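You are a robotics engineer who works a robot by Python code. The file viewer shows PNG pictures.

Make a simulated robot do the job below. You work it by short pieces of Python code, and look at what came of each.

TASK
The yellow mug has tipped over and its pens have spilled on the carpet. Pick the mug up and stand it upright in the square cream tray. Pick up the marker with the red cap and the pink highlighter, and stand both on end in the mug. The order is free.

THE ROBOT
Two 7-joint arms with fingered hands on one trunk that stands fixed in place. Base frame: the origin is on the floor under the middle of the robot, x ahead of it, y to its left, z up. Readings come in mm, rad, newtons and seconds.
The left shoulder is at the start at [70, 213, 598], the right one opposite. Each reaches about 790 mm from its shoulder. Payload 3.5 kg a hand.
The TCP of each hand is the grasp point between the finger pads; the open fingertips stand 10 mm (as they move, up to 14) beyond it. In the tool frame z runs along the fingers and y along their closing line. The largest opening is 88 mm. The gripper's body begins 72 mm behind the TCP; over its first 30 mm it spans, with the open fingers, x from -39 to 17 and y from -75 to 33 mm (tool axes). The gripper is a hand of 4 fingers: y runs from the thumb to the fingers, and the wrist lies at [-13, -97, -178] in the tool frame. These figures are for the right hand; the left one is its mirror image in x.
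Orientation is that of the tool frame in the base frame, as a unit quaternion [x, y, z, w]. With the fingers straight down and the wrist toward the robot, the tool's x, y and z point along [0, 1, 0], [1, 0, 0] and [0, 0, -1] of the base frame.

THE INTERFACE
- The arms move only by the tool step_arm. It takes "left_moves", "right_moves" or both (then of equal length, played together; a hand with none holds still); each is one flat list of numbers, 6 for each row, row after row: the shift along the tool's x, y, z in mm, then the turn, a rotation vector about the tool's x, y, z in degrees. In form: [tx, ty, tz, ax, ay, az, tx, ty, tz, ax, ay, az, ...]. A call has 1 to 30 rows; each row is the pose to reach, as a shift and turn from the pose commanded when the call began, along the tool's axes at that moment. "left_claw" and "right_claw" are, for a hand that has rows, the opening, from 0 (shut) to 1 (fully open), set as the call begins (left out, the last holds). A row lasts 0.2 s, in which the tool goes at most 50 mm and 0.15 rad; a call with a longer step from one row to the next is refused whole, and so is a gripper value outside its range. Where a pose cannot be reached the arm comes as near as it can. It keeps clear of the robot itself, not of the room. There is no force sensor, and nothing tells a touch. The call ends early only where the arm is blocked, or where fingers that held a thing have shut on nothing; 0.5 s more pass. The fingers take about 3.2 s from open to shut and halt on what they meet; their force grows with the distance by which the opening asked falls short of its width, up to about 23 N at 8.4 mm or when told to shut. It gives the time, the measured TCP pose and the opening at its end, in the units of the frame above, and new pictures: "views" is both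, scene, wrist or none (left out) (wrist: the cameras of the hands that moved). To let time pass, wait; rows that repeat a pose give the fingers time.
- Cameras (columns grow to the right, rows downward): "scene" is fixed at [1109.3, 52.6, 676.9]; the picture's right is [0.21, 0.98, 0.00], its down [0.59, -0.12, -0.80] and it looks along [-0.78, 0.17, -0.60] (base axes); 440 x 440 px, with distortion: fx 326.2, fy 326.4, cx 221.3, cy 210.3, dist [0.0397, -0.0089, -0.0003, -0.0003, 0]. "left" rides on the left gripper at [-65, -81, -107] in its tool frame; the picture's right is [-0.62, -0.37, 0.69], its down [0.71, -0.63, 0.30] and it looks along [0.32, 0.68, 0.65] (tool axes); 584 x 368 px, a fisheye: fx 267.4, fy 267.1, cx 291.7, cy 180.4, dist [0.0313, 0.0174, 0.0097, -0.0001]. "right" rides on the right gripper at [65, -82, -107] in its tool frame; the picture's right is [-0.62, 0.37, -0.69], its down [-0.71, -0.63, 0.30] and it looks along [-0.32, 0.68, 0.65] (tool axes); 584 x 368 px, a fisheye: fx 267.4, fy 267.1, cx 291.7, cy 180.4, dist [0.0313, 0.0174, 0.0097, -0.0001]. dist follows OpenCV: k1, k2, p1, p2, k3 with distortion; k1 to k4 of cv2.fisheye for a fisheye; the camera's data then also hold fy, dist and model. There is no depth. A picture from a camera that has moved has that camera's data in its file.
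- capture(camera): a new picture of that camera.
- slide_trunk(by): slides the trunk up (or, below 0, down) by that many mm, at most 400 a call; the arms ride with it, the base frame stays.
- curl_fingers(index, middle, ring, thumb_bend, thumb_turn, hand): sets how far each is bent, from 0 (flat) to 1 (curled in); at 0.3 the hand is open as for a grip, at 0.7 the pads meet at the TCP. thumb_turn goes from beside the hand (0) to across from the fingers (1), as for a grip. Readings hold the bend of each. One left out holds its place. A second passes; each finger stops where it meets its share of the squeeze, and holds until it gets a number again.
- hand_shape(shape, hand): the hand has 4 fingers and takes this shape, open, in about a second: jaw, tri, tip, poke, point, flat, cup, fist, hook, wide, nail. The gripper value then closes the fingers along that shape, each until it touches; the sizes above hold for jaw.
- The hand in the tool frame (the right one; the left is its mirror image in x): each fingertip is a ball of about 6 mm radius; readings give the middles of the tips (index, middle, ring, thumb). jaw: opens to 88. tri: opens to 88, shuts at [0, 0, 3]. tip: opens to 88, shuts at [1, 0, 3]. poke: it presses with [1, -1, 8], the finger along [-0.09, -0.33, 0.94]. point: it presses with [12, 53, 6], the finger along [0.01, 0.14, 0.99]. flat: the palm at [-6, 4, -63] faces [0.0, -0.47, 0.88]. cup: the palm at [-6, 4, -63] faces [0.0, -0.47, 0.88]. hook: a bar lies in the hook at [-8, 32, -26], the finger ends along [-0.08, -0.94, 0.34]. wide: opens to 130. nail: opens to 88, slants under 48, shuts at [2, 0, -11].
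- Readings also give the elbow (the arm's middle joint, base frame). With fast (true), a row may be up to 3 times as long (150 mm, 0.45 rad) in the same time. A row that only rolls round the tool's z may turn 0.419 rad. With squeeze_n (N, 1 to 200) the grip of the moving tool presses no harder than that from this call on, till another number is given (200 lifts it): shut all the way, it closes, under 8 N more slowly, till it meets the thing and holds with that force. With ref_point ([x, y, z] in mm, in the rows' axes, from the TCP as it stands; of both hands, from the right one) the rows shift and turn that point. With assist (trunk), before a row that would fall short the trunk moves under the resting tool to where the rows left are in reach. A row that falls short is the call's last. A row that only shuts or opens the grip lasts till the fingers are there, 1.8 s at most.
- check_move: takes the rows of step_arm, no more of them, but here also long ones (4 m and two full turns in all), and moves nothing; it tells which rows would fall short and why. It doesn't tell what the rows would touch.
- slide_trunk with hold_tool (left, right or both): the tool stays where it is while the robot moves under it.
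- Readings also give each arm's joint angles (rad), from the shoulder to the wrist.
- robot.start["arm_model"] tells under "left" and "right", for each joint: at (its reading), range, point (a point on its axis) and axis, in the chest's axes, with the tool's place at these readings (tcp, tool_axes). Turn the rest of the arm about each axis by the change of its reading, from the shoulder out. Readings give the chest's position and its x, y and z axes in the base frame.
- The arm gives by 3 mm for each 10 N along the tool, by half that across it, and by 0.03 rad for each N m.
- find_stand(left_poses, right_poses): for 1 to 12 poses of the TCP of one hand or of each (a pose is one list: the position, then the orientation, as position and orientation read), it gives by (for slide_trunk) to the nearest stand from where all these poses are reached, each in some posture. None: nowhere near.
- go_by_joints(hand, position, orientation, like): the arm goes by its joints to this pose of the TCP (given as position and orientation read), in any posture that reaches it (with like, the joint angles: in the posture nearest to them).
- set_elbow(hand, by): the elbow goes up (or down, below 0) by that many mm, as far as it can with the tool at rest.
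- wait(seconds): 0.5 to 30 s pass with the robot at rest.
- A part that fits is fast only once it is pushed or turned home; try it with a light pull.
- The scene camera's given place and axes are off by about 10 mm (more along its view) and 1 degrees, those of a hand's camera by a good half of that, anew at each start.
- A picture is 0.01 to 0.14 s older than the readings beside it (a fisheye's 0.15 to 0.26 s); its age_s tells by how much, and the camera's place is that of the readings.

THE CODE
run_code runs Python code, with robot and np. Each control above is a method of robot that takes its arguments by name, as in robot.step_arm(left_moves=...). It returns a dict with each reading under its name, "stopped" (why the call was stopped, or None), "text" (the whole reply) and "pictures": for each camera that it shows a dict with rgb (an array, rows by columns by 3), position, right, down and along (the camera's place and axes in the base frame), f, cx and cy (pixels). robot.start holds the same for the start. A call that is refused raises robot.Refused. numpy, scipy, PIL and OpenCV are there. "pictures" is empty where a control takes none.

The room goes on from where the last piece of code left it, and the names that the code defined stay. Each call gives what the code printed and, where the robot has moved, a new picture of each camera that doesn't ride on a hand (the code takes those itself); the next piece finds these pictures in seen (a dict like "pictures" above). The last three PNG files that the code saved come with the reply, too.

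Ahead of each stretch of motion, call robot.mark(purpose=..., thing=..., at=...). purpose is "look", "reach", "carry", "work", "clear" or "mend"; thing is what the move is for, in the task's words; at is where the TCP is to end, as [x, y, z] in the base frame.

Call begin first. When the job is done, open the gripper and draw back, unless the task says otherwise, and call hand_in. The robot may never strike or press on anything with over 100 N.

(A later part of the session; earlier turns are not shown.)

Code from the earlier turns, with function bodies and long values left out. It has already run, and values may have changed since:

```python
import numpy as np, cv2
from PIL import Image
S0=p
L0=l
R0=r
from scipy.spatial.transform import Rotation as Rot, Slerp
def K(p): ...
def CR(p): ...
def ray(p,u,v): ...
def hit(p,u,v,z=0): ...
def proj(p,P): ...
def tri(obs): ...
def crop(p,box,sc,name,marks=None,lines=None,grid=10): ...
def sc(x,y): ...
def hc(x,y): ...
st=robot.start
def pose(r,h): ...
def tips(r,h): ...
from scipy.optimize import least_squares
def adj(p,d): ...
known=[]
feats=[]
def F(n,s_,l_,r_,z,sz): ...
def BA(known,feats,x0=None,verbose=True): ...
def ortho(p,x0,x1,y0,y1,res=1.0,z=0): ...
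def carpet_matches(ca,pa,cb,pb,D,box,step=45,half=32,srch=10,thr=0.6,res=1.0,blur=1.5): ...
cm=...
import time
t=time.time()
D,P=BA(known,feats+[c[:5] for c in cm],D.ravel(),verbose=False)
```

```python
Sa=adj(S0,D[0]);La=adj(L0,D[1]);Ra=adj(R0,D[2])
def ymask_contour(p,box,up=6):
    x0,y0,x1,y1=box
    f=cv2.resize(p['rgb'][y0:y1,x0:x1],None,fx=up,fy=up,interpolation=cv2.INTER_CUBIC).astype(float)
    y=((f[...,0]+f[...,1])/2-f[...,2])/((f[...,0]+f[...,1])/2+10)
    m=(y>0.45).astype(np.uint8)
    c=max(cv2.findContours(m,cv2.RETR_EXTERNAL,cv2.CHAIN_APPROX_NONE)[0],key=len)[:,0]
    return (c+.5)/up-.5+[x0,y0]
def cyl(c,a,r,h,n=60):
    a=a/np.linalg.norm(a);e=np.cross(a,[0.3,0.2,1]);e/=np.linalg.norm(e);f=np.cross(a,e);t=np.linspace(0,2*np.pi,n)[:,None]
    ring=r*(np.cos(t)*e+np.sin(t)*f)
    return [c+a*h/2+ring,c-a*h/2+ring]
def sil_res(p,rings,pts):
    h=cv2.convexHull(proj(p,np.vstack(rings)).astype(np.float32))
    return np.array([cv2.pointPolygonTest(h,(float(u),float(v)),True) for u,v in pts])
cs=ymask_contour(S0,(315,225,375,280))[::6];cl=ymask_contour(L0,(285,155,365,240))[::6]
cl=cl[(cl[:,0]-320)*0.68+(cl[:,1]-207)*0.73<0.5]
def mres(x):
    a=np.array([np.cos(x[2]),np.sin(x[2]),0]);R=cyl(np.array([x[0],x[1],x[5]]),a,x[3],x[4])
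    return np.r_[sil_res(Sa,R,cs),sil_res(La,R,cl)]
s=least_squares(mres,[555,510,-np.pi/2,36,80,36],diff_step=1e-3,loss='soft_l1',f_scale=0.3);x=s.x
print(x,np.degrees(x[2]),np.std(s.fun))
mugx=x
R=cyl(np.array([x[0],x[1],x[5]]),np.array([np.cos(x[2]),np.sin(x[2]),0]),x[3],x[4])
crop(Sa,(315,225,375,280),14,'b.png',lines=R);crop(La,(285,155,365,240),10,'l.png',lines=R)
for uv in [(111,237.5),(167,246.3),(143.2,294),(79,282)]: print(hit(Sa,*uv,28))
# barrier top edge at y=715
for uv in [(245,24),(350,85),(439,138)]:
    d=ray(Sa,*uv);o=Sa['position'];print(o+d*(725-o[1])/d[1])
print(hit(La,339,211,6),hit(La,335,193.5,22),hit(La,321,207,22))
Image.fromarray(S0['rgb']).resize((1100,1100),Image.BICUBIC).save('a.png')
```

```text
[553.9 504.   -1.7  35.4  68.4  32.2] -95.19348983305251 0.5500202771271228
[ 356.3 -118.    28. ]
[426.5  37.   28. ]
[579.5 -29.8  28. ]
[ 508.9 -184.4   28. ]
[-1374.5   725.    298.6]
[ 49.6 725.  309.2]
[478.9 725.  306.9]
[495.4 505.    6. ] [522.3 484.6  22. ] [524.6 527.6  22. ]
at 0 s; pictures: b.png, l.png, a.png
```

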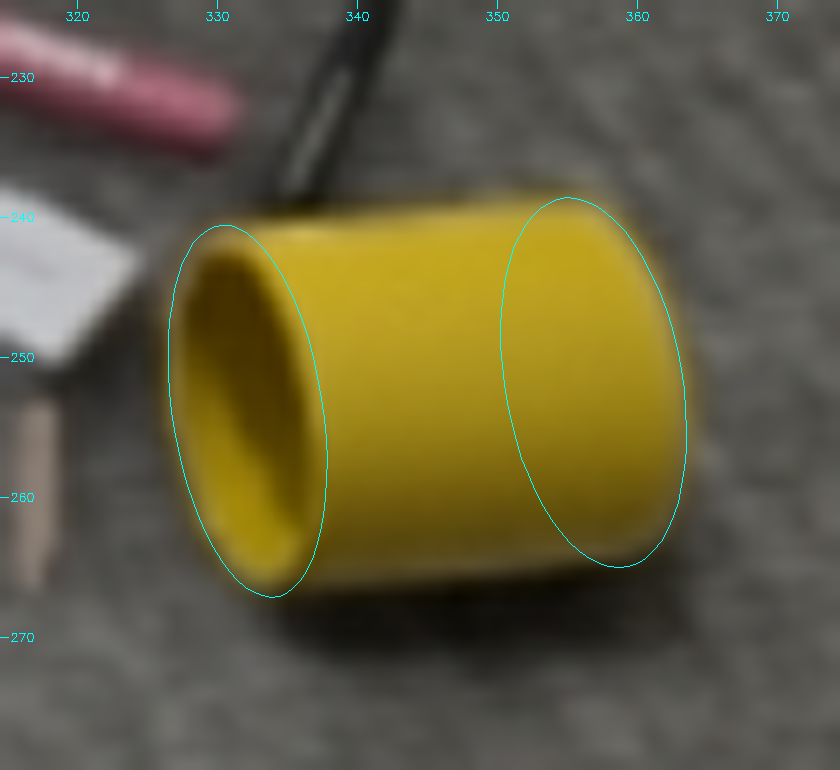

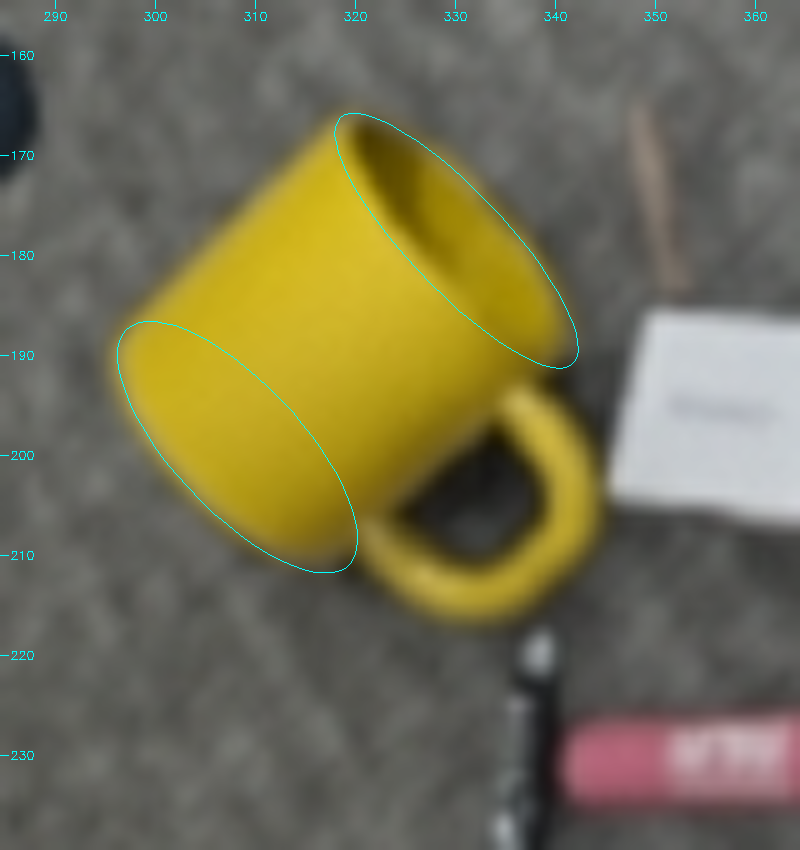

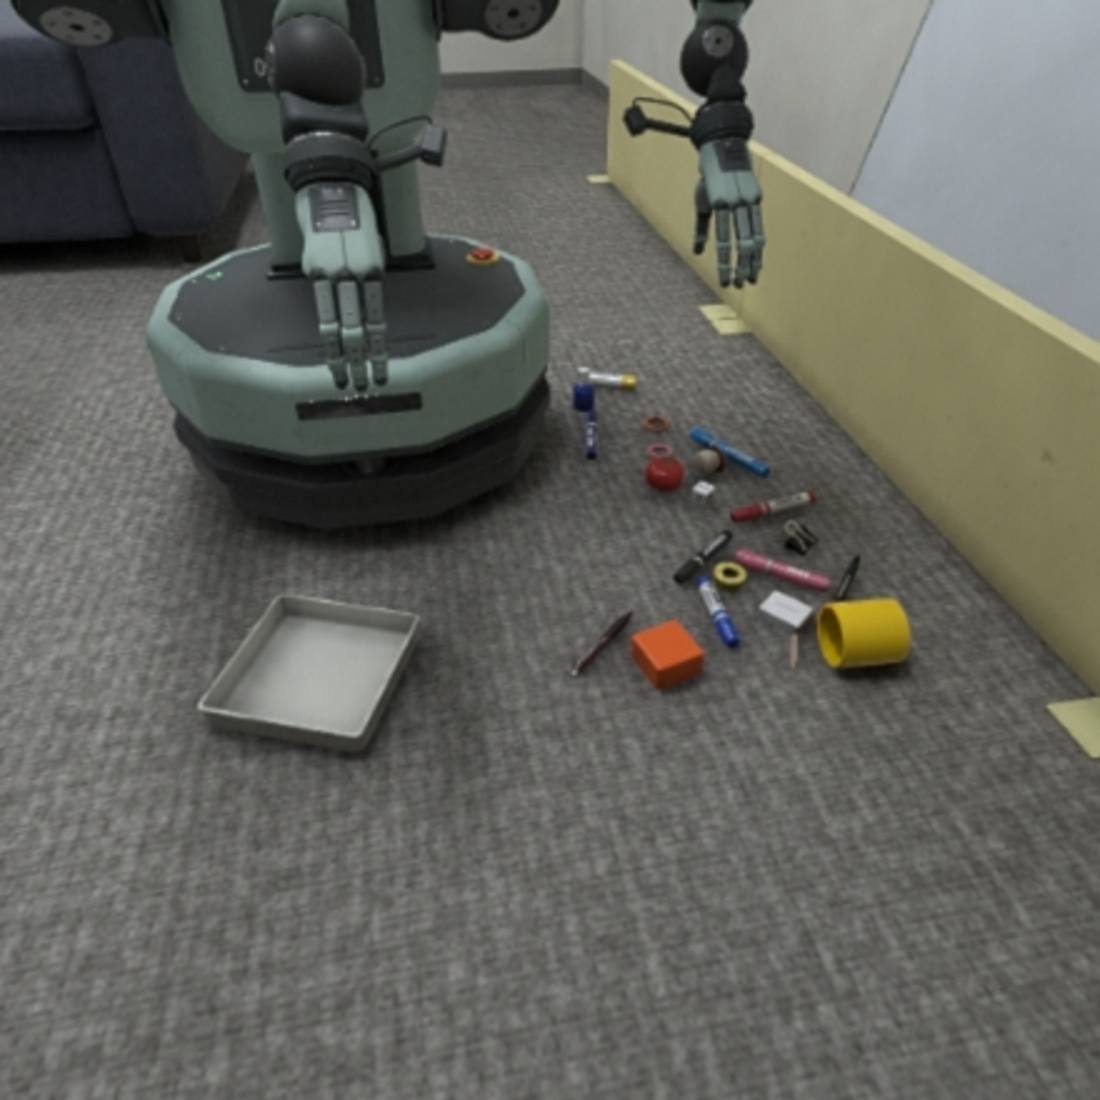

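```python
AM=robot.start['arm_model']
def fk(q,h='left',cz=597.):
    m=AM[h];R=np.eye(3);t=np.zeros(3);pts=[]
    for i in range(7):
        p=np.array(m['point'][i]);a=np.array(m['axis'][i]);a/=np.linalg.norm(a)
        pts.append(R@p+t)
        Ri=Rot.from_rotvec(a*(q[i]-m['at'][i])).as_matrix()
        t=R@(p-Ri@p)+t;R=R@Ri
    o=np.array([2.3,0,cz-3])
    return R@np.array(m['tcp'])+t+o,R@np.array(m['tool_axes']).T,np.array(pts)+o
def ik(P,R,q0,h='left',cz=440.,w=0.3):
    lo,hi=np.array(AM[h]['range']).T;mid=(lo+hi)/2;hr=(hi-lo)/2
    def f(q):
        p,r,_=fk(q,h,cz)
        return np.r_[p-P,200*Rot.from_matrix(r@R.T).as_rotvec(),w*((q-mid)/hr)**3*3,w*(q-q0)]
    s=least_squares(f,np.clip(q0,lo+1e-3,hi-1e-3),bounds=(lo,hi))
    return s.x,np.linalg.norm(s.fun[:6])
def Rz(d): return Rot.from_euler('z',d,degrees=True).as_matrix()
def Rx(d): return Rot.from_euler('x',d,degrees=True).as_matrix()
def Ry(d): return Rot.from_euler('y',d,degrees=True).as_matrix()
RD=np.array([[0,1,0],[1,0,0],[0,0,-1.]]).T
def quat(R): return Rot.from_matrix(R).as_quat()
q0=np.array(st['left_joint angles'])
def show(n,P,R,q,cz):
    q,e=ik(np.array(P,float),R,q,cz=cz);pts=fk(q,cz=cz)[2]
    print(n,'err %.1f'%e,np.round(q,2).tolist(),'elb',pts[3],'wr',pts[4],pts[5]);return q
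for cz in (440,490):
  print('cz',cz)
  for th in (30,45):
    Rg=Rz(-5)@Rx(th)@RD
    q=show(f'mug pick {th}',[554,500,34],Rg,q0,cz)
    for yaw in (-30,-15,0,20,40):
        show(f'  place yaw {yaw}',[468,-74,43],Rz(yaw)@Rx(th-90)@RD,q,cz)
  q=show('red',[295,486,10],Rz(11)@RD,q0,cz)
  q=show('pink',[394,454,10],Rz(-41)@RD,q0,cz)
  for yaw in (-45,-30,-15,0,20):
    for th in (0,15):
        show(f'  ins yaw {yaw} {th}',[468,-74,108],Rz(yaw)@Rx(th-90)@RD,q,cz)
```

```text
cz 440
mug pick 30 err 0.0 [1.71, 0.38, -0.28, 1.31, -0.1, 0.41, -0.58] elb [343.5 327.7 449.2] wr [428.4 412.6 260.7] [450.7 430.7 194.3]
  place yaw -30 err 0.0 [1.28, 0.23, 0.67, 1.17, -0.59, -0.27, -0.39] elb [344.1 261.6 334.1] wr [433.2 171.9 149.8] [464.3 113.3 121. ]
  place yaw -15 err 0.0 [1.31, 0.26, 0.63, 1.39, -0.62, 0.12, -0.39] elb [344.3 272.6 340.8] wr [394.6 169.1 149.3] [415.9 105.9 121. ]
  place yaw 0 err 0.0 [1.27, 0.27, 0.65, 1.54, -0.67, 0.48, -0.42] elb [341.  273.  332.1] wr [356.9 153.4 144. ] [371.1  86.3 121. ]
  place yaw 20 err 0.0 [1.18, 0.2, 0.7, 1.61, -0.8, 0.94, -0.48] elb [333.3 251.3 305.7] wr [312.7 114.7 130.1] [322.1  43.5 121. ]
  place yaw 40 err 0.0 [1.2, -0.0, 0.67, 1.59, -0.65, 1.43, -0.13] elb [337.8 193.2 310.3] wr [298.4  56.4 138. ] [290.7 -13.5 121. ]
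mug pick 45 err 0.0 [1.66, 0.35, -0.1, 1.34, 0.26, 0.6, -0.64] elb [348.7 315.2 434.2] wr [434.7 362.6 233.5] [447.3 392.  168.7]
  place yaw -30 err 0.0 [1.43, 0.25, 0.71, 1.4, -0.3, -0.05, -0.58] elb [355.5 265.4 374.8] wr [430.5 146.9 200.8] [451.4  91.1 159.9]
  place yaw -15 err 0.0 [1.43, 0.27, 0.71, 1.56, -0.31, 0.3, -0.49] elb [354.3 271.8 375.1] wr [397.9 140.4 199.7] [409.3  81.2 159.9]
  place yaw 0 err 0.0 [1.39, 0.26, 0.76, 1.67, -0.28, 0.65, -0.4] elb [352.8 268.5 365.9] wr [368.7 122.3 197.7] [371.1  60.7 159.9]
  place yaw 20 err 0.0 [1.27, 0.23, 0.91, 1.73, -0.13, 1.07, -0.24] elb [345.6 255.7 335.6] wr [338.4  82.2 195. ] [330.9  19.4 159.9]
  place yaw 40 err 0.0 [1.04, 0.17, 1.15, 1.66, -0.17, 1.43, -0.33] elb [319.5 236.3 278.3] wr [311.2  36.8 177.9] [307.2 -33.1 159.9]
red err 0.0 [1.97, 1.05, -0.56, 1.87, -0.78, 0.44, -1.11] elb [202.8 475.8 466.9] wr [164.1 501.4 248.3] [197.5 479.9 187.9]
pink err 0.0 [1.74, 0.89, -0.3, 1.37, -0.84, -0.25, -1.39] elb [251.5 446.9 441. ] wr [283.7 543.1 241.9] [329.1 527.1 187.9]
  ins yaw -45 0 err 0.0 [0.95, 0.15, 1.41, 0.63, -0.22, -1.2, -0.46] elb [308.8 229.5 261.8] wr [469.  154.7 125.1] [525.2 120.3  95.4]
  ins yaw -45 15 err 0.0 [1.17, 0.24, 1.01, 0.9, -0.48, -0.88, -0.33] elb [334.2 258.2 309.8] wr [473.8 167.6 160.7] [523.3 118.3 141.9]
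  ins yaw -30 0 err 0.0 [0.98, 0.31, 1.13, 0.98, -0.67, -0.7, -0.21] elb [304.8 277.4 267.8] wr [420.8 177.6 105. ] [473.  128.5  95.4]
  ins yaw -30 15 err 0.0 [1.26, 0.34, 0.83, 1.22, -0.64, -0.42, -0.29] elb [336.6 289.1 331.6] wr [433.6 185.1 159.2] [471.6 126.1 141.9]
  ins yaw -15 0 err 0.0 [1.0, 0.39, 1.01, 1.24, -0.8, -0.29, -0.29] elb [301.7 300.2 274.1] wr [376.1 179.8 101.2] [420.4 122.9  95.4]
  ins yaw -15 15 err 0.0 [1.27, 0.39, 0.78, 1.46, -0.7, -0.03, -0.36] elb [333.1 305.6 336.1] wr [390.  184.3 157.3] [419.7 120.2 141.9]
  ins yaw 0 0 err 0.0 [0.93, 0.41, 1.05, 1.42, -0.89, 0.03, -0.46] elb [287.3 307.8 259.3] wr [328.9 162.6  94.6] [371.1 103.9  95.4]
  ins yaw 0 15 err 0.0 [1.2, 0.42, 0.83, 1.63, -0.78, 0.31, -0.5] elb [323.3 311.8 318.8] wr [345.2 168.2 149. ] [371.1 101.1 141.9]
  ins yaw 20 0 err 0.0 [0.66, 0.36, 1.3, 1.51, -1.02, 0.26, -0.83] elb [240.6 291.4 208.1] wr [264.5 108.7  81.6] [316.1  60.   95.4]
  ins yaw 20 15 err 0.0 [0.91, 0.39, 1.09, 1.71, -0.97, 0.63, -0.88] elb [285.3 301.7 253.8] wr [280.8 118.  126.6] [317.1  57.4 141.9]
cz 490
mug pick 30 err 0.0 [1.53, 0.39, -0.21, 1.14, -0.08, 0.4, -0.55] elb [340.  329.9 448.7] wr [428.2 411.7 260.4] [450.7 430.7 194.3]
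  place yaw -30 err 0.0 [1.08, 0.18, 0.76, 0.9, -0.57, -0.4, -0.43] elb [321.1 244.1 332.1] wr [425.2 166.8 150.1] [464.3 113.3 121. ]
  place yaw -15 err 0.0 [1.13, 0.22, 0.69, 1.16, -0.64, 0.02, -0.41] elb [325.4 258.9 343.3] wr [388.  166.2 149.8] [415.9 105.9 121. ]
  place yaw 0 err 0.0 [1.11, 0.23, 0.69, 1.32, -0.68, 0.38, -0.43] elb [321.9 261.1 337.9] wr [350.2 151.2 145.4] [371.1  86.3 121. ]
  place yaw 20 err 0.0 [1.02, 0.16, 0.73, 1.39, -0.8, 0.83, -0.48] elb [310.9 241.5 316.4] wr [305.6 112.8 133.8] [322.1  43.5 121. ]
  place yaw 40 err 0.0 [1.01, -0.02, 0.67, 1.34, -0.78, 1.3, -0.27] elb [308.8 189.  312.5] wr [286.   57.7 133.1] [290.7 -13.5 121. ]
mug pick 45 err 0.0 [1.47, 0.36, -0.03, 1.14, 0.26, 0.58, -0.65] elb [342.9 315.6 432.1] wr [433.4 362.4 233.2] [447.3 392.  168.7]
  place yaw -30 err 0.0 [1.26, 0.21, 0.75, 1.2, -0.32, -0.12, -0.64] elb [343.1 253.3 378. ] wr [425.9 144.7 201.1] [451.4  91.1 159.9]
  place yaw -15 err 0.0 [1.26, 0.24, 0.75, 1.38, -0.34, 0.23, -0.56] elb [342.  262.2 379. ] wr [392.8 139.5 199.4] [409.3  81.2 159.9]
  place yaw 0 err 0.0 [1.23, 0.23, 0.77, 1.49, -0.35, 0.57, -0.48] elb [338.8 260.3 370.6] wr [362.4 122.7 196.1] [371.1  60.7 159.9]
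  place yaw 20 err 0.0 [1.14, 0.18, 0.87, 1.54, -0.31, 0.99, -0.37] elb [330.1 244.1 347.6] wr [329.7  84.7 190.9] [330.9  19.4 159.9]
  place yaw 40 err 0.0 [0.99, 0.1, 1.04, 1.48, -0.25, 1.33, -0.29] elb [310.4 217.4 313.2] wr [306.9  35.1 183.9] [307.2 -33.1 159.9]
red err 0.0 [1.6, 1.05, -0.28, 1.7, -0.8, 0.48, -1.05] elb [212.3 471.5 465.6] wr [167.  503.4 249.1] [197.5 479.9 187.9]
pink err 0.0 [1.45, 0.89, -0.11, 1.16, -0.88, -0.23, -1.33] elb [250.4 442.4 437.5] wr [284.2 544.7 241.7] [329.1 527.1 187.9]
  ins yaw -45 0 err 10.9 [0.87, -0.05, 1.48, 0.2, -0.0, -1.39, -0.7] elb [292.8 167.7 296.3] wr [461.1 141.1 151.7] [513.8 123.3 105.4]
  ins yaw -45 15 err 0.0 [0.99, 0.13, 1.21, 0.61, -0.25, -1.06, -0.57] elb [313.9 224.3 318.5] wr [469.4 154.3 174.1] [523.3 118.3 141.9]
  ins yaw -30 0 err 0.0 [0.8, 0.19, 1.4, 0.69, -0.45, -0.94, -0.41] elb [279.2 241.3 278.9] wr [414.5 164.  118.7] [473.  128.5  95.4]
  ins yaw -30 15 err 0.0 [1.07, 0.28, 0.95, 0.99, -0.6, -0.56, -0.35] elb [317.1 270.7 333.6] wr [426.2 178.8 161.6] [471.6 126.1 141.9]
  ins yaw -15 0 err 0.0 [0.81, 0.3, 1.17, 0.97, -0.76, -0.47, -0.31] elb [274.6 273.2 281.3] wr [367.1 170.7 105.6] [420.4 122.9  95.4]
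  ins yaw -15 15 err 0.0 [1.09, 0.35, 0.88, 1.25, -0.69, -0.15, -0.4] elb [314.7 292.6 339.7] wr [383.  180.1 159.2] [419.7 120.2 141.9]
  ins yaw 0 0 err 0.0 [0.76, 0.34, 1.16, 1.16, -0.87, -0.14, -0.45] elb [261.5 284.3 272.6] wr [320.9 155.8  99.7] [371.1 103.9  95.4]
  ins yaw 0 15 err 0.0 [1.02, 0.38, 0.92, 1.42, -0.77, 0.19, -0.52] elb [302.7 300.5 325.7] wr [337.7 164.4 151.9] [371.1 101.1 141.9]
  ins yaw 20 0 err 0.0 [0.55, 0.28, 1.35, 1.26, -1.0, 0.12, -0.74] elb [219.5 267.4 237.3] wr [259.2 104.3  89.8] [316.1  60.   95.4]
  ins yaw 20 15 err 0.0 [0.78, 0.35, 1.14, 1.51, -0.94, 0.5, -0.83] elb [264.1 287.8 276.1] wr [275.  115.7 134.1] [317.1  57.4 141.9]
at 0 s; pictures: none, as the robot has not moved
```

```python
from scipy.interpolate import CubicSpline, PchipInterpolator
last=robot.start
def path(P0,R0,wps,vmax=42,wmax=0.125,n=None,nmin=2):
    Ps=np.array([P0]+[np.array(w[0],float) for w in wps]);Rs=Rot.from_matrix([R0]+[w[1] for w in wps])
    seg=[max(np.linalg.norm(Ps[i+1]-Ps[i])/vmax,(Rs[i+1]*Rs[i].inv()).magnitude()/wmax,1e-3) for i in range(len(wps))]
    t=np.r_[0,np.cumsum(seg)];fp=PchipInterpolator(t,Ps,axis=0)
    fr=PchipInterpolator(t,(Rs[0].inv()*Rs).as_rotvec(),axis=0)
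    tt=np.linspace(0,t[-1],400);pp=fp(tt);rr=Rot.from_rotvec(fr(tt))
    ds=np.maximum(np.linalg.norm(np.diff(pp,axis=0),axis=1)/vmax,(rr[1:]*rr[:-1].inv()).magnitude()/wmax)+1e-9;s=np.r_[0,np.cumsum(ds)]
    def prof(n):
        k=np.arange(n);v=np.minimum(1,np.minimum((k+.7)/2.5,(n-1-k+.6)/3.));return v
    if n is None:
        n=nmin
        while prof(n).sum()<s[-1]: n+=1
    u=np.cumsum(prof(n));u=u/u[-1]*s[-1];ti=np.interp(u,s,tt)
    return [(fp(a),R0@Rot.from_rotvec(fr(a)).as_matrix()) for a in ti]
def rows(P0,R0,poses):
    return [float(v) for P,R in poses for v in np.r_[R0.T@(P-P0),np.degrees(Rot.from_matrix(R0.T@R).as_rotvec())]]
def rep(r,h='left'):
    print('t',r['clock'],'stopped',r['stopped'],'pos',r[h+'_position'],'q',r[h+'_orientation'],'w',r[h+'_width'],'\n joints',r[h+'_joint angles'],'elbow',r[h+'_elbow'],'chest',r['chest position'],'\n tips',r[h+'_fingertips'],'bend',r[h+'_bend'])
def plan(wps,h='left',**k):
    P0,R0_=pose(last,h);return rows(P0,R0_,path(P0,R0_,wps,**k))
def go(wps,claw=None,views='both',sq=None,check=True,**k):
    global last
    rw=plan(wps,**k);a=dict(left_moves=rw,views=views)
    if claw is not None:a['left_claw']=claw
    if sq is not None:a['squeeze_n']=sq
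    last=robot.step_arm(**a);rep(last)
    P,R=pose(last,'left');print(' rows',len(rw)//6,'err',P-np.array(wps[-1][0]),np.degrees(Rot.from_matrix(R@wps[-1][1].T).as_rotvec()))
    return last
TH=35
Rg=Rz(-5)@Ry(8)@Rx(TH)@RD
print(Rg*100)
Pg=np.array([553.5,500,33.]);Ppre=Pg-Rg[:,2]*70+[0,0,25]
robot.mark(purpose='reach',thing='yellow mug',at=Pg.tolist())
last=robot.slide_trunk(by=-130);rep(last);rep(last,'right')
rr=plan([([400,-370,290],RD)],h='right');rl=plan([(Ppre,Rg)],n=len(rr)//6)
c=robot.check_move(left_moves=rl,right_moves=rr);print(c['text'])
```

```text
[[ 15.1  98.6  -6.4]
 [ 80.9  -8.6  58.1]
 [ 56.8 -13.9 -81.1]]
t 2.1 stopped None pos [278.4, 398.9, 217.8] q [0.707, 0.707, -0.001, 0.0] w 87.7 
 joints [2.407, 0.483, -1.23, 2.508, -1.173, 0.234, -1.344] elbow [245.2, 375.8, 643.7] chest [0.8, 0.7, 469.5] 
 tips [[-5.2, 47.8, 1.8], [8.6, 49.9, 2.5], [23.1, 50.2, 0.0], [-0.3, -50.3, 1.1]] bend [0.3, 0.3, 0.3, 0.3, 0.97]
t 2.1 stopped None pos [487.7, 31.8, 249.9] q [0.707, 0.707, -0.002, 0.0] w 87.7 
 joints [2.218, -0.138, 0.916, 1.805, 0.93, 0.141, 0.325] elbow [310.1, -151.2, 627.8] chest [0.8, 0.7, 469.5] 
 tips [[5.0, 49.2, 2.3], [-9.1, 50.6, 2.4], [-22.8, 49.7, 0.5], [0.3, -50.1, 1.0]] bend [0.3, 0.3, 0.3, 0.3, 0.97]
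every row is in reach
left fingertips at the last pose, as now bent (base frame): [[604.0, 453.0, 104.0], [607.0, 464.0, 111.0], [610.0, 474.0, 121.0], [508.0, 465.0, 121.0]]
right fingertips at the last pose, as now bent (base frame): [[449.0, -365.0, 287.0], [450.0, -379.0, 286.0], [450.0, -393.0, 289.0], [350.0, -370.0, 287.0]]
at 2 s; pictures: scene
```

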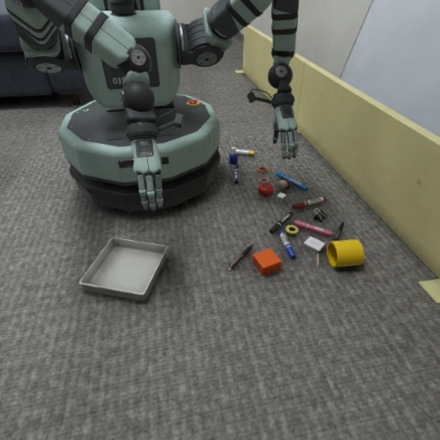

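```python
S1=seen['scene'];st1=last
L1=robot.capture(camera='left')['pictures']['left'];R1=robot.capture(camera='right')['pictures']['right']
last=robot.step_arm(left_moves=rl,right_moves=rr,left_claw=1.0,views='none');rep(last);rep(last,'right')
st2=last
L2=robot.capture(camera='left')['pictures']['left'];S2=robot.capture(camera='scene')['pictures']['scene']
P_,R_=pose(last,'left');print(P_-Ppre,np.degrees(Rot.from_matrix(R_@Rg.T).as_rotvec()))
x=mugx;Rm=cyl(np.array([x[0],x[1],x[5]]),np.array([np.cos(x[2]),np.sin(x[2]),0]),x[3],x[4])
crop(adj(L1,D[1]),(0,0,584,368),2,'l1.png',lines=Rm,grid=50)
crop(adj(L2,D[1]),(0,0,584,368),2,'l2.png',lines=Rm,grid=50,marks=tips(last,'left'))
```

```text
t 5.6 stopped None pos [558.3, 460.6, 114.0] q [0.716, 0.627, 0.178, -0.252] w 87.7 
 joints [1.749, -0.075, -0.674, 1.477, -0.169, 0.293, -0.185] elbow [370.0, 207.9, 494.1] chest [0.4, -0.8, 468.0] 
 tips [[-5.2, 47.8, 1.8], [8.6, 49.9, 2.5], [23.1, 50.2, 0.0], [-0.3, -50.3, 1.1]] bend [0.3, 0.3, 0.3, 0.3, 0.97]
t 5.6 stopped None pos [399.9, -369.6, 289.0] q [0.707, 0.707, -0.001, 0.0] w 87.7 
 joints [2.981, 1.669, 0.536, 2.281, 1.407, 0.229, -0.941] elbow [90.0, -509.1, 451.4] chest [0.4, -0.8, 468.0] 
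 tips [[5.0, 49.2, 2.3], [-9.1, 50.6, 2.4], [-22.8, 49.7, 0.5], [0.3, -50.1, 1.0]] bend [0.3, 0.3, 0.3, 0.3, 0.97]
[ 0.3  1.3 -0.8] [ 0.1 -0.1 -0.1]
at 6 s; pictures: scene, l1.png, l2.png
```

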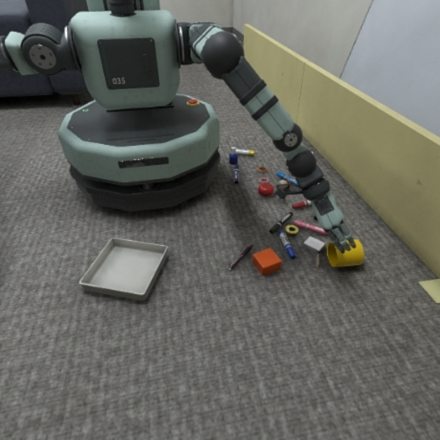

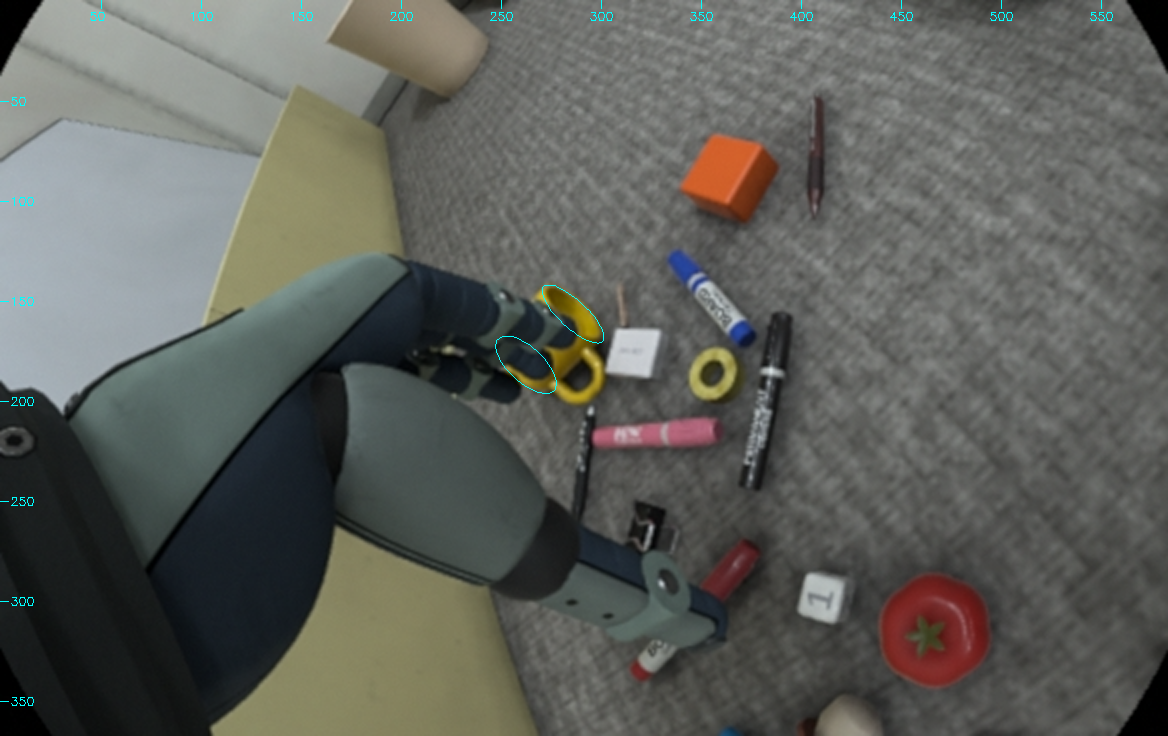

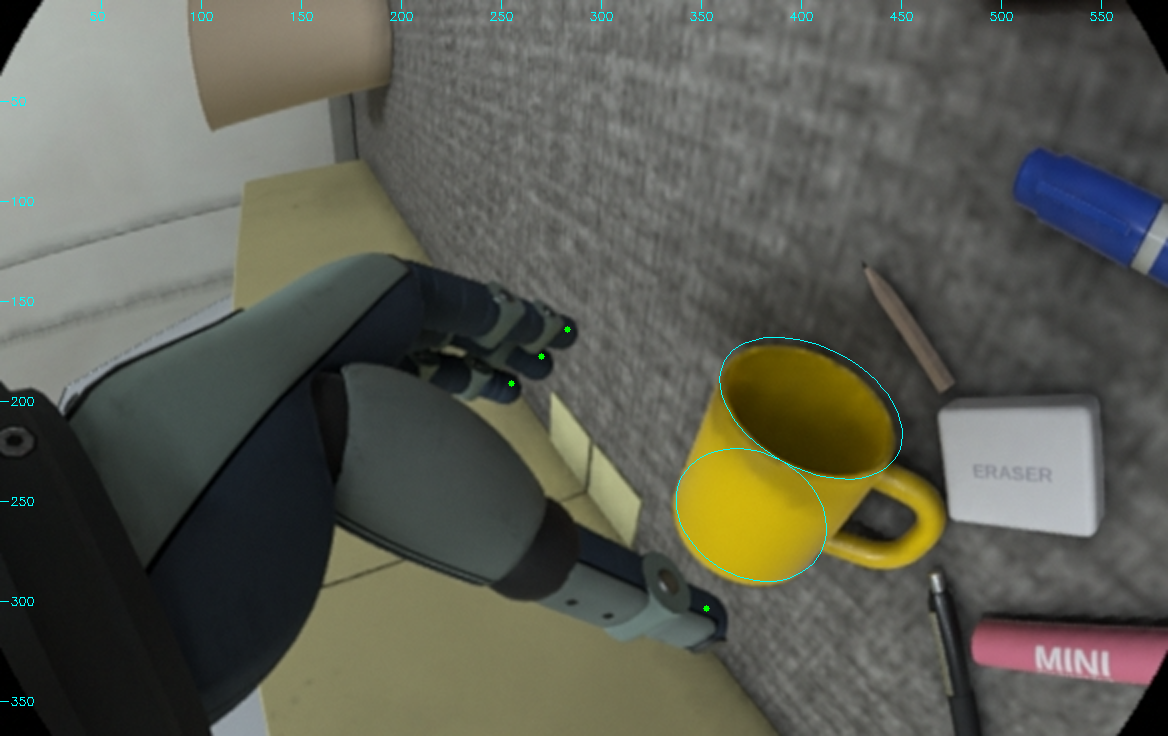

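```python
for a,pa,b,pb in [(0,S0,1,L2),(1,L0,1,L2),(1,L0,1,L1),(1,L1,1,L2)]:
    m=carpet_matches(a,pa,b,pb,D,(300,800,250,700),step=30,half=25)
    print(len(m),np.mean([x[6] for x in m],0),np.std([x[6] for x in m],0))
L2a=adj(L2,D[1])
c2=ymask_contour(L2,(325,160,480,300))[::10]
c2=c2[(c2[:,0]-412)*0.8+(c2[:,1]-268)*0.6<0]
def rcyl(c,a,r,h,e=3): return cyl(c,a,r,h-2*e)+cyl(c,a,r-e*.3,h-.6*e)+cyl(c,a,r-e,h)
def mres(x):
    a=np.array([np.cos(x[2]),np.sin(x[2]),0]);R=rcyl(np.array([x[0],x[1],x[3]]),a,x[3],x[4])
    return np.r_[sil_res(Sa,R,cs),sil_res(La,R,cl),sil_res(L2a,R,c2)]+x[5]
s=least_squares(mres,[554,504,-1.66,34,72,0.3],diff_step=1e-3,loss='soft_l1',f_scale=0.3);x=s.x
print(x,np.degrees(x[2]),np.std(s.fun))
Rm=cyl(np.array([x[0],x[1],x[3]]),np.array([np.cos(x[2]),np.sin(x[2]),0]),x[3]-1,x[4])
crop(L2a,(325,160,480,300),7,'l2.png',lines=Rm)
mug2=x
```

```text
40 [-0.1  3.4  0. ] [0.7 1.1 0. ]
32 [0.1 3.2 0. ] [0.7 0.9 0. ]
49 [-1.4 -0.   0. ] [0.4 0.4 0. ]
23 [1.7 2.9 0. ] [0.5 0.5 0. ]
[553.  506.5  -1.7  34.3  73.    0.1] -95.83999884974331 0.88712769263487
at 6 s; pictures: l2.png
```

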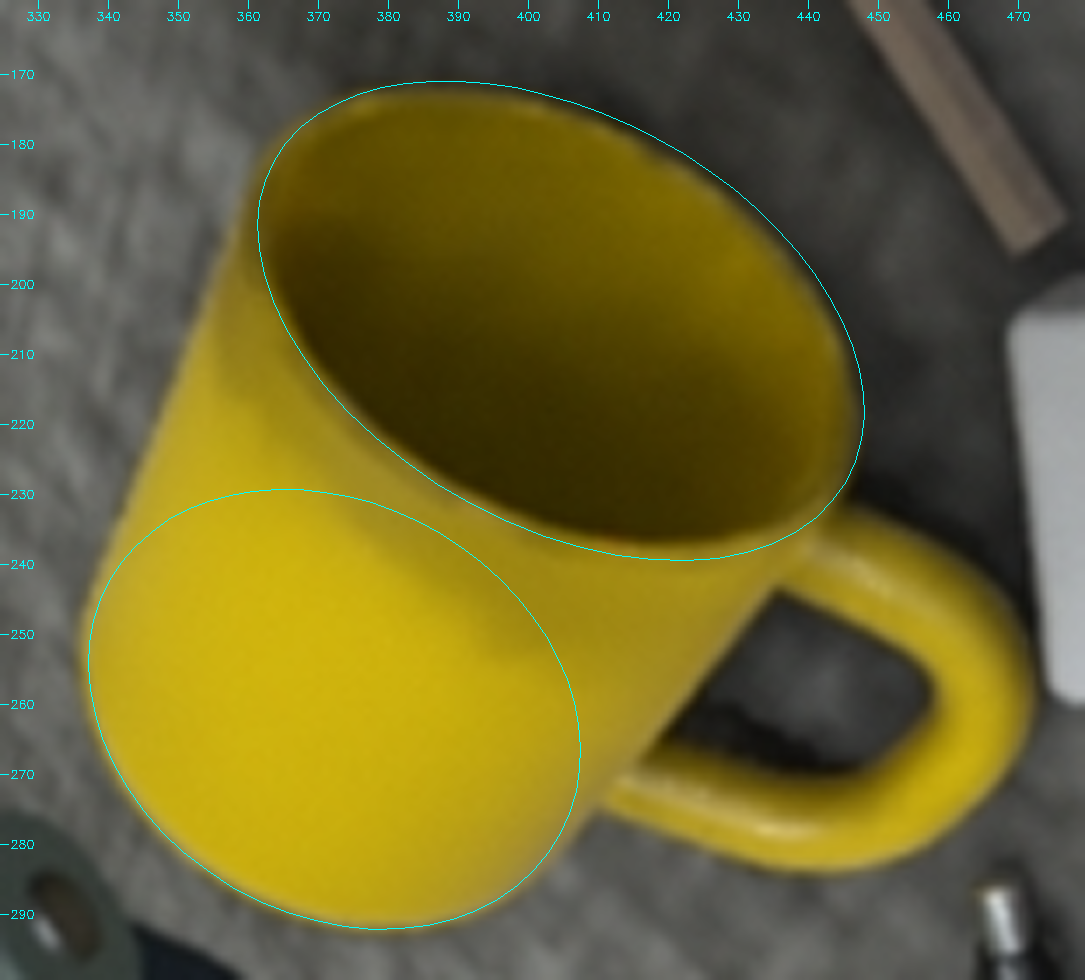

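```python
Rg=Rz(-5.7)@Ry(8)@Rx(TH)@RD
Pg=np.array([552.5,503,31.5])
robot.mark(purpose='reach',thing='yellow mug',at=Pg.tolist())
go([(Pg,Rg)],views='none',vmax=32)
def look(name='l.png',lines=None,marks=None,box=(0,0,584,368),sc=2):
    l=robot.capture(camera='left')['pictures']['left']
    crop(adj(l,D[1]),box,sc,name,lines=lines,grid=50,marks=marks);return l
def slook(box,sc,name='s.png',lines=None,marks=None):
    l=robot.capture(camera='scene')['pictures']['scene']
    crop(adj(l,D[0]),box,sc,name,lines=lines,grid=10,marks=marks);return l
L3=look(lines=Rm);S3=slook((290,195,390,285),9)
```

```text
t 7.2 stopped None pos [549.7, 500.6, 34.2] q [0.718, 0.624, 0.178, -0.251] w 87.7 
 joints [1.494, 0.091, -0.642, 1.183, -0.136, 0.307, -0.176] elbow [359.9, 257.7, 419.1] chest [0.4, -0.7, 468.1] 
 tips [[-5.2, 47.8, 1.8], [8.6, 49.9, 2.5], [23.1, 50.2, 0.0], [-0.3, -50.3, 1.1]] bend [0.3, 0.3, 0.3, 0.3, 0.97]
 rows 6 err [-2.8 -2.4  2.7] [ 0.1 -0.1  0.2]
at 7 s; pictures: scene, l.png, s.png
```

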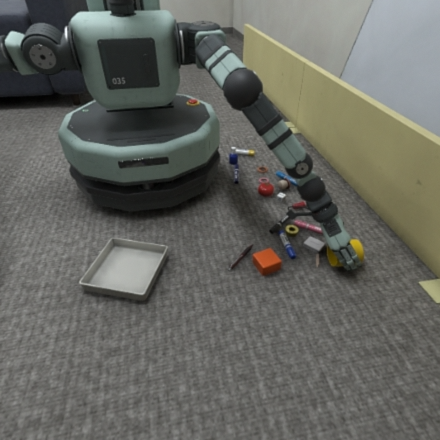

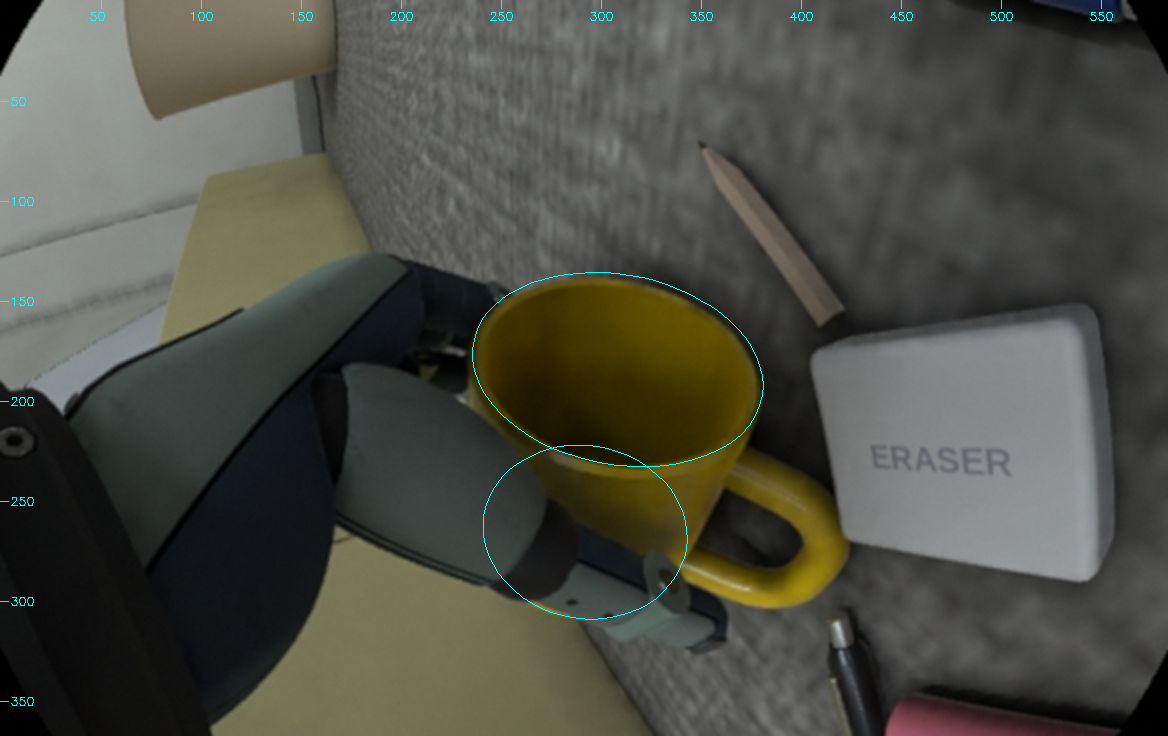

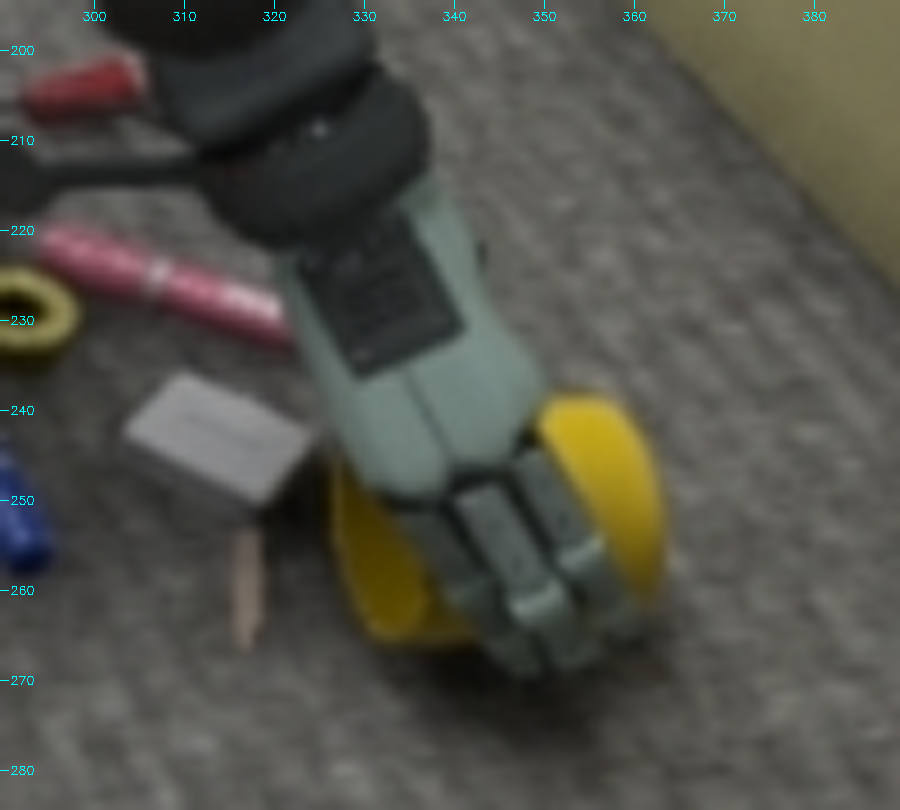

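```python
go([(Pg,Rg)],views='none',claw=0.0,sq=20,n=7)
L4=look(lines=Rm);S4=slook((290,195,390,285),9);st4=last
```

```text
t 9.8 stopped None pos [554.5, 502.7, 32.1] q [0.717, 0.625, 0.177, -0.253] w 60.9 
 joints [1.482, 0.101, -0.642, 1.147, -0.134, 0.283, -0.175] elbow [357.4, 261.4, 418.3] chest [0.1, -0.9, 468.1] 
 tips [[-5.2, 34.8, 2.8], [8.1, 36.4, 2.7], [23.0, 34.7, -0.2], [-0.4, -37.1, 3.6]] bend [0.43, 0.42, 0.44, 0.44, 0.99]
 rows 7 err [ 2.  -0.3  0.6] [0.2 0.1 0.4]
at 10 s; pictures: scene, l.png, s.png
```

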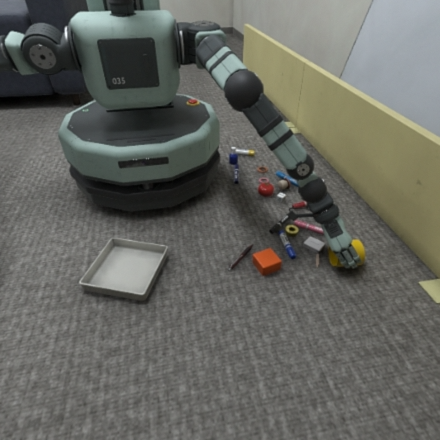

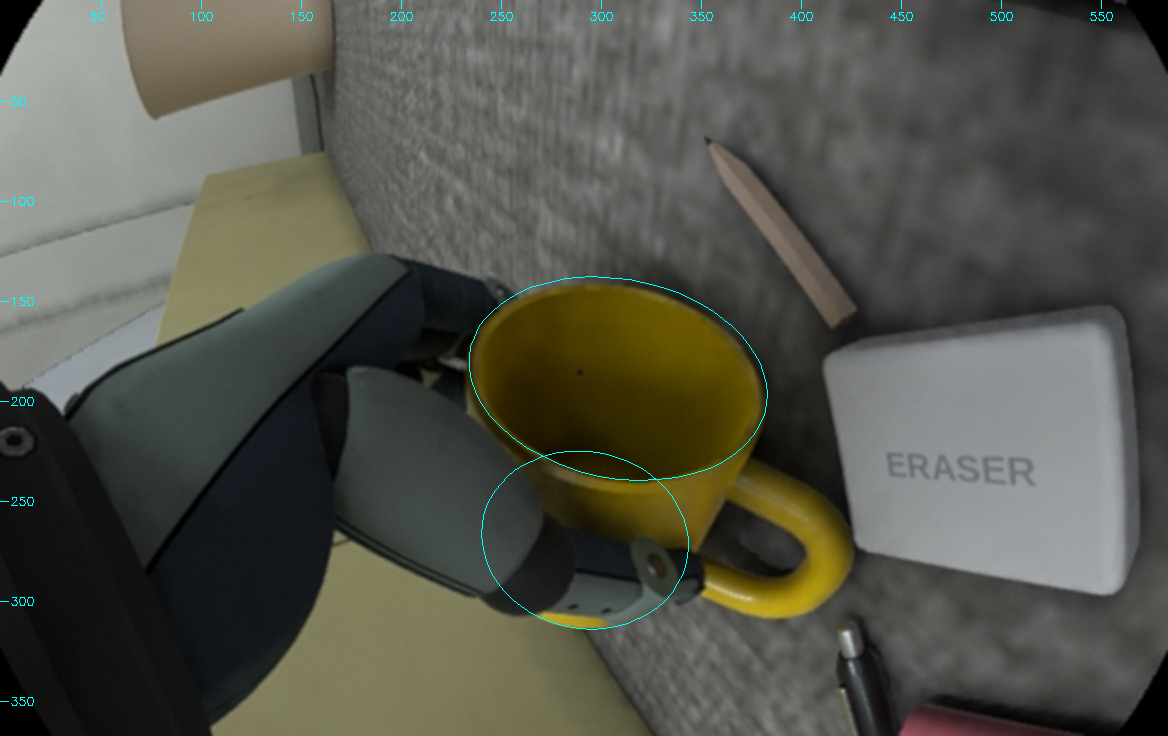

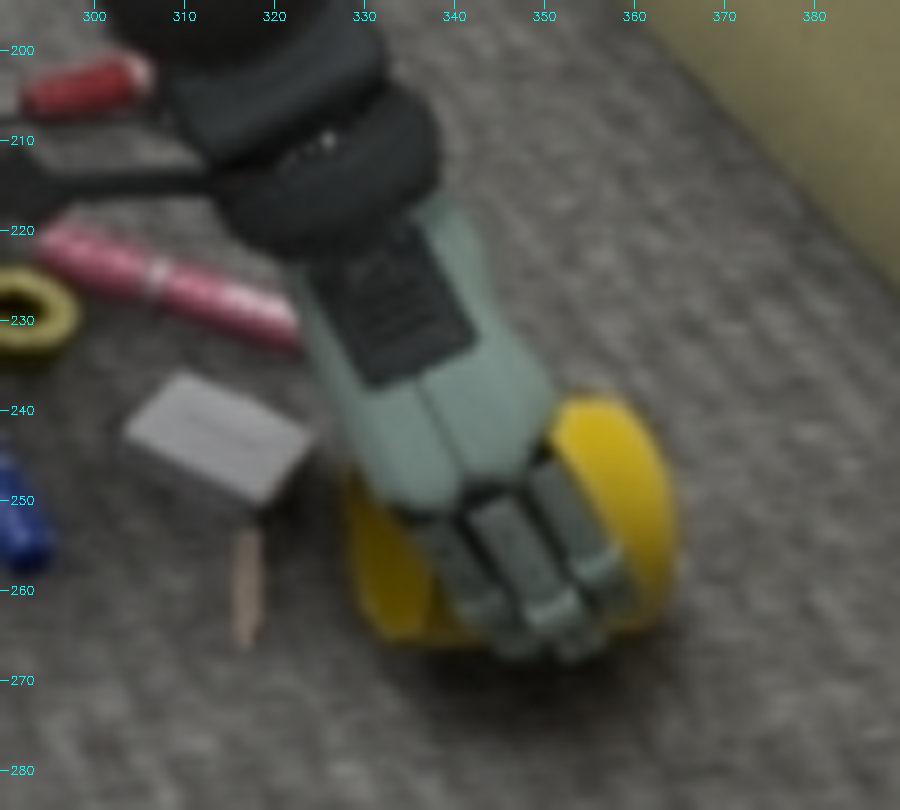

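```python
Rp=Rz(-22)@Rx(TH-90)@RD
robot.mark(purpose='carry',thing='yellow mug',at=[468,-70,44])
P_,R_=pose(last,'left')
go([(P_+[2,0,30],R_),(P_+[0,-15,85],Rx(-5)@R_)],views='none',vmax=30)
L5=look();S5=slook((280,175,380,275),9);st5=last
```

```text
t 11.3 stopped None pos [553.6, 488.6, 114.1] q [0.731, 0.629, 0.149, -0.218] w 60.6 
 joints [1.754, 0.063, -0.717, 1.401, -0.346, 0.276, -0.278] elbow [363.9, 251.6, 499.9] chest [0.4, -0.7, 468.0] 
 tips [[-5.2, 35.5, 3.0], [8.1, 36.4, 2.7], [23.0, 34.7, -0.2], [-0.6, -37.2, 3.0]] bend [0.43, 0.42, 0.44, 0.44, 0.99]
 rows 6 err [-0.9  0.9 -3. ] [-0.4 -0.1 -0.6]
at 11 s; pictures: scene, l.png, s.png
```

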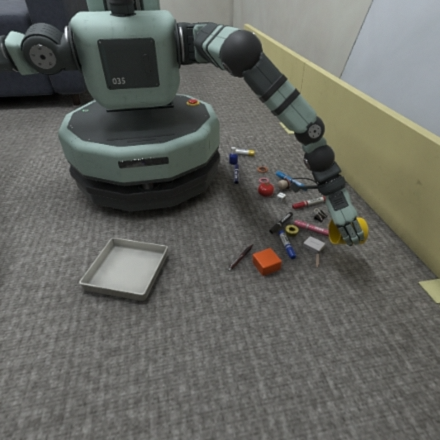

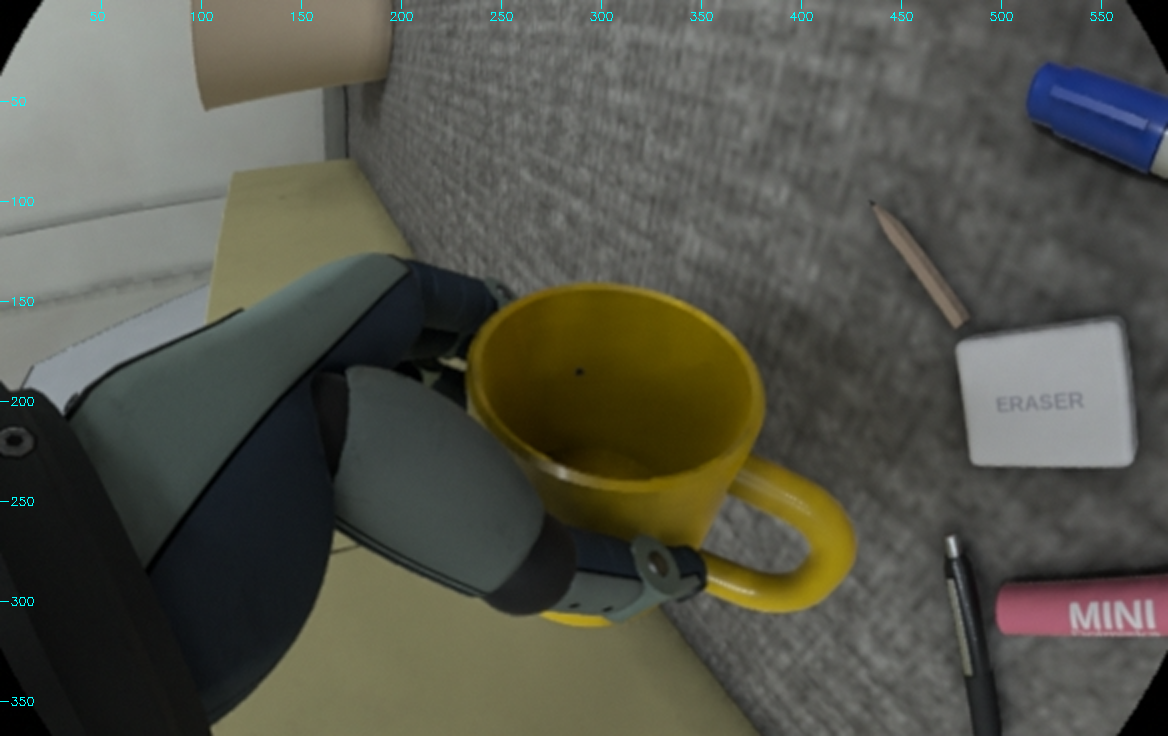

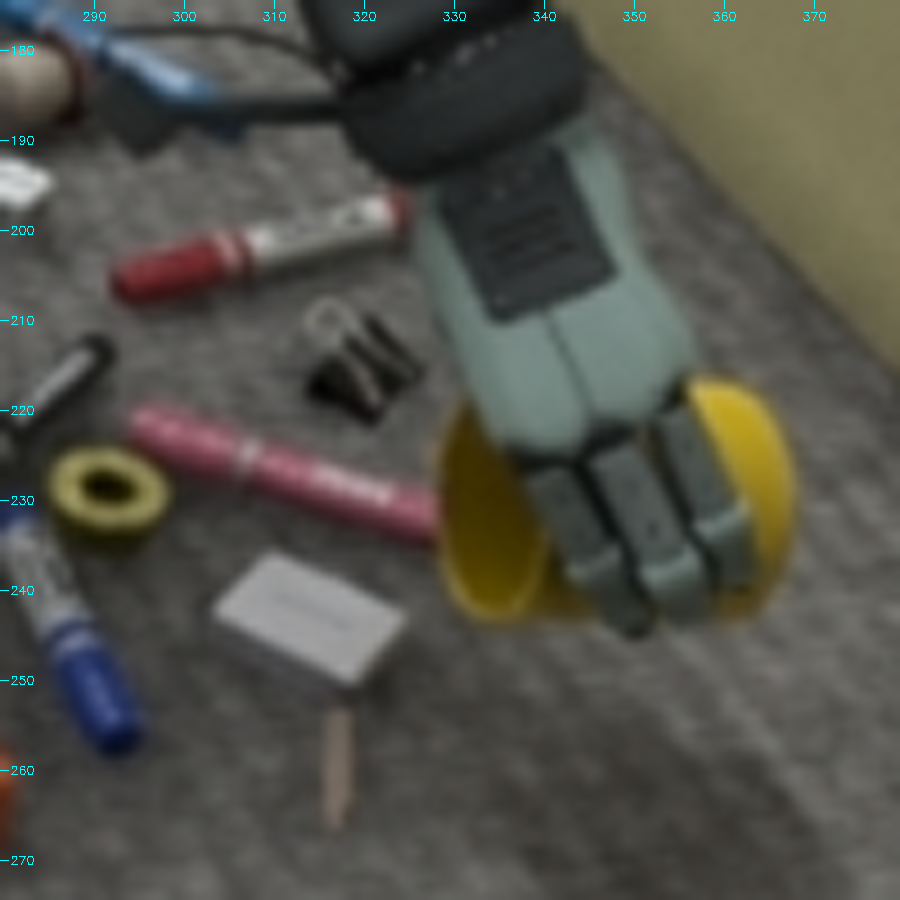

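```python
wps=[([472,-68,85],Rp)]
P_,R_=pose(last,'left')
Rmid=Slerp([0,1],Rot.from_matrix([R_,Rp]))(0.55).as_matrix()
wps=[([545,190,140],Rmid),([472,-68,88],Rp)]
c=robot.check_move(left_moves=plan(wps));print(c['text'])
if 'every row is in reach' in c['text']:
    go(wps,views='none')
    L6=look();S6=slook((70,190,200,310),8);st6=last
```

```text
every row is in reach
left fingertips at the last pose, as now bent (base frame): [[504.0, -85.0, 91.0], [508.0, -78.0, 79.0], [510.0, -68.0, 69.0], [437.0, -56.0, 87.0]]
t 15.2 stopped None pos [470.4, -69.1, 86.7] q [0.734, 0.498, -0.384, 0.257] w 57.2 
 joints [1.543, -0.08, 0.051, 1.34, -0.942, 0.272, -0.007] elbow [363.2, 189.9, 428.8] chest [0.7, -0.8, 467.1] 
 tips [[-4.4, 35.0, 2.6], [8.1, 36.4, 2.7], [23.0, 34.7, -0.2], [0.9, -36.6, 2.7]] bend [0.43, 0.42, 0.44, 0.47, 1.0]
 rows 17 err [-1.6 -1.1 -1.3] [0.1 0.3 0.2]
at 15 s; pictures: scene, l.png, s.png
```

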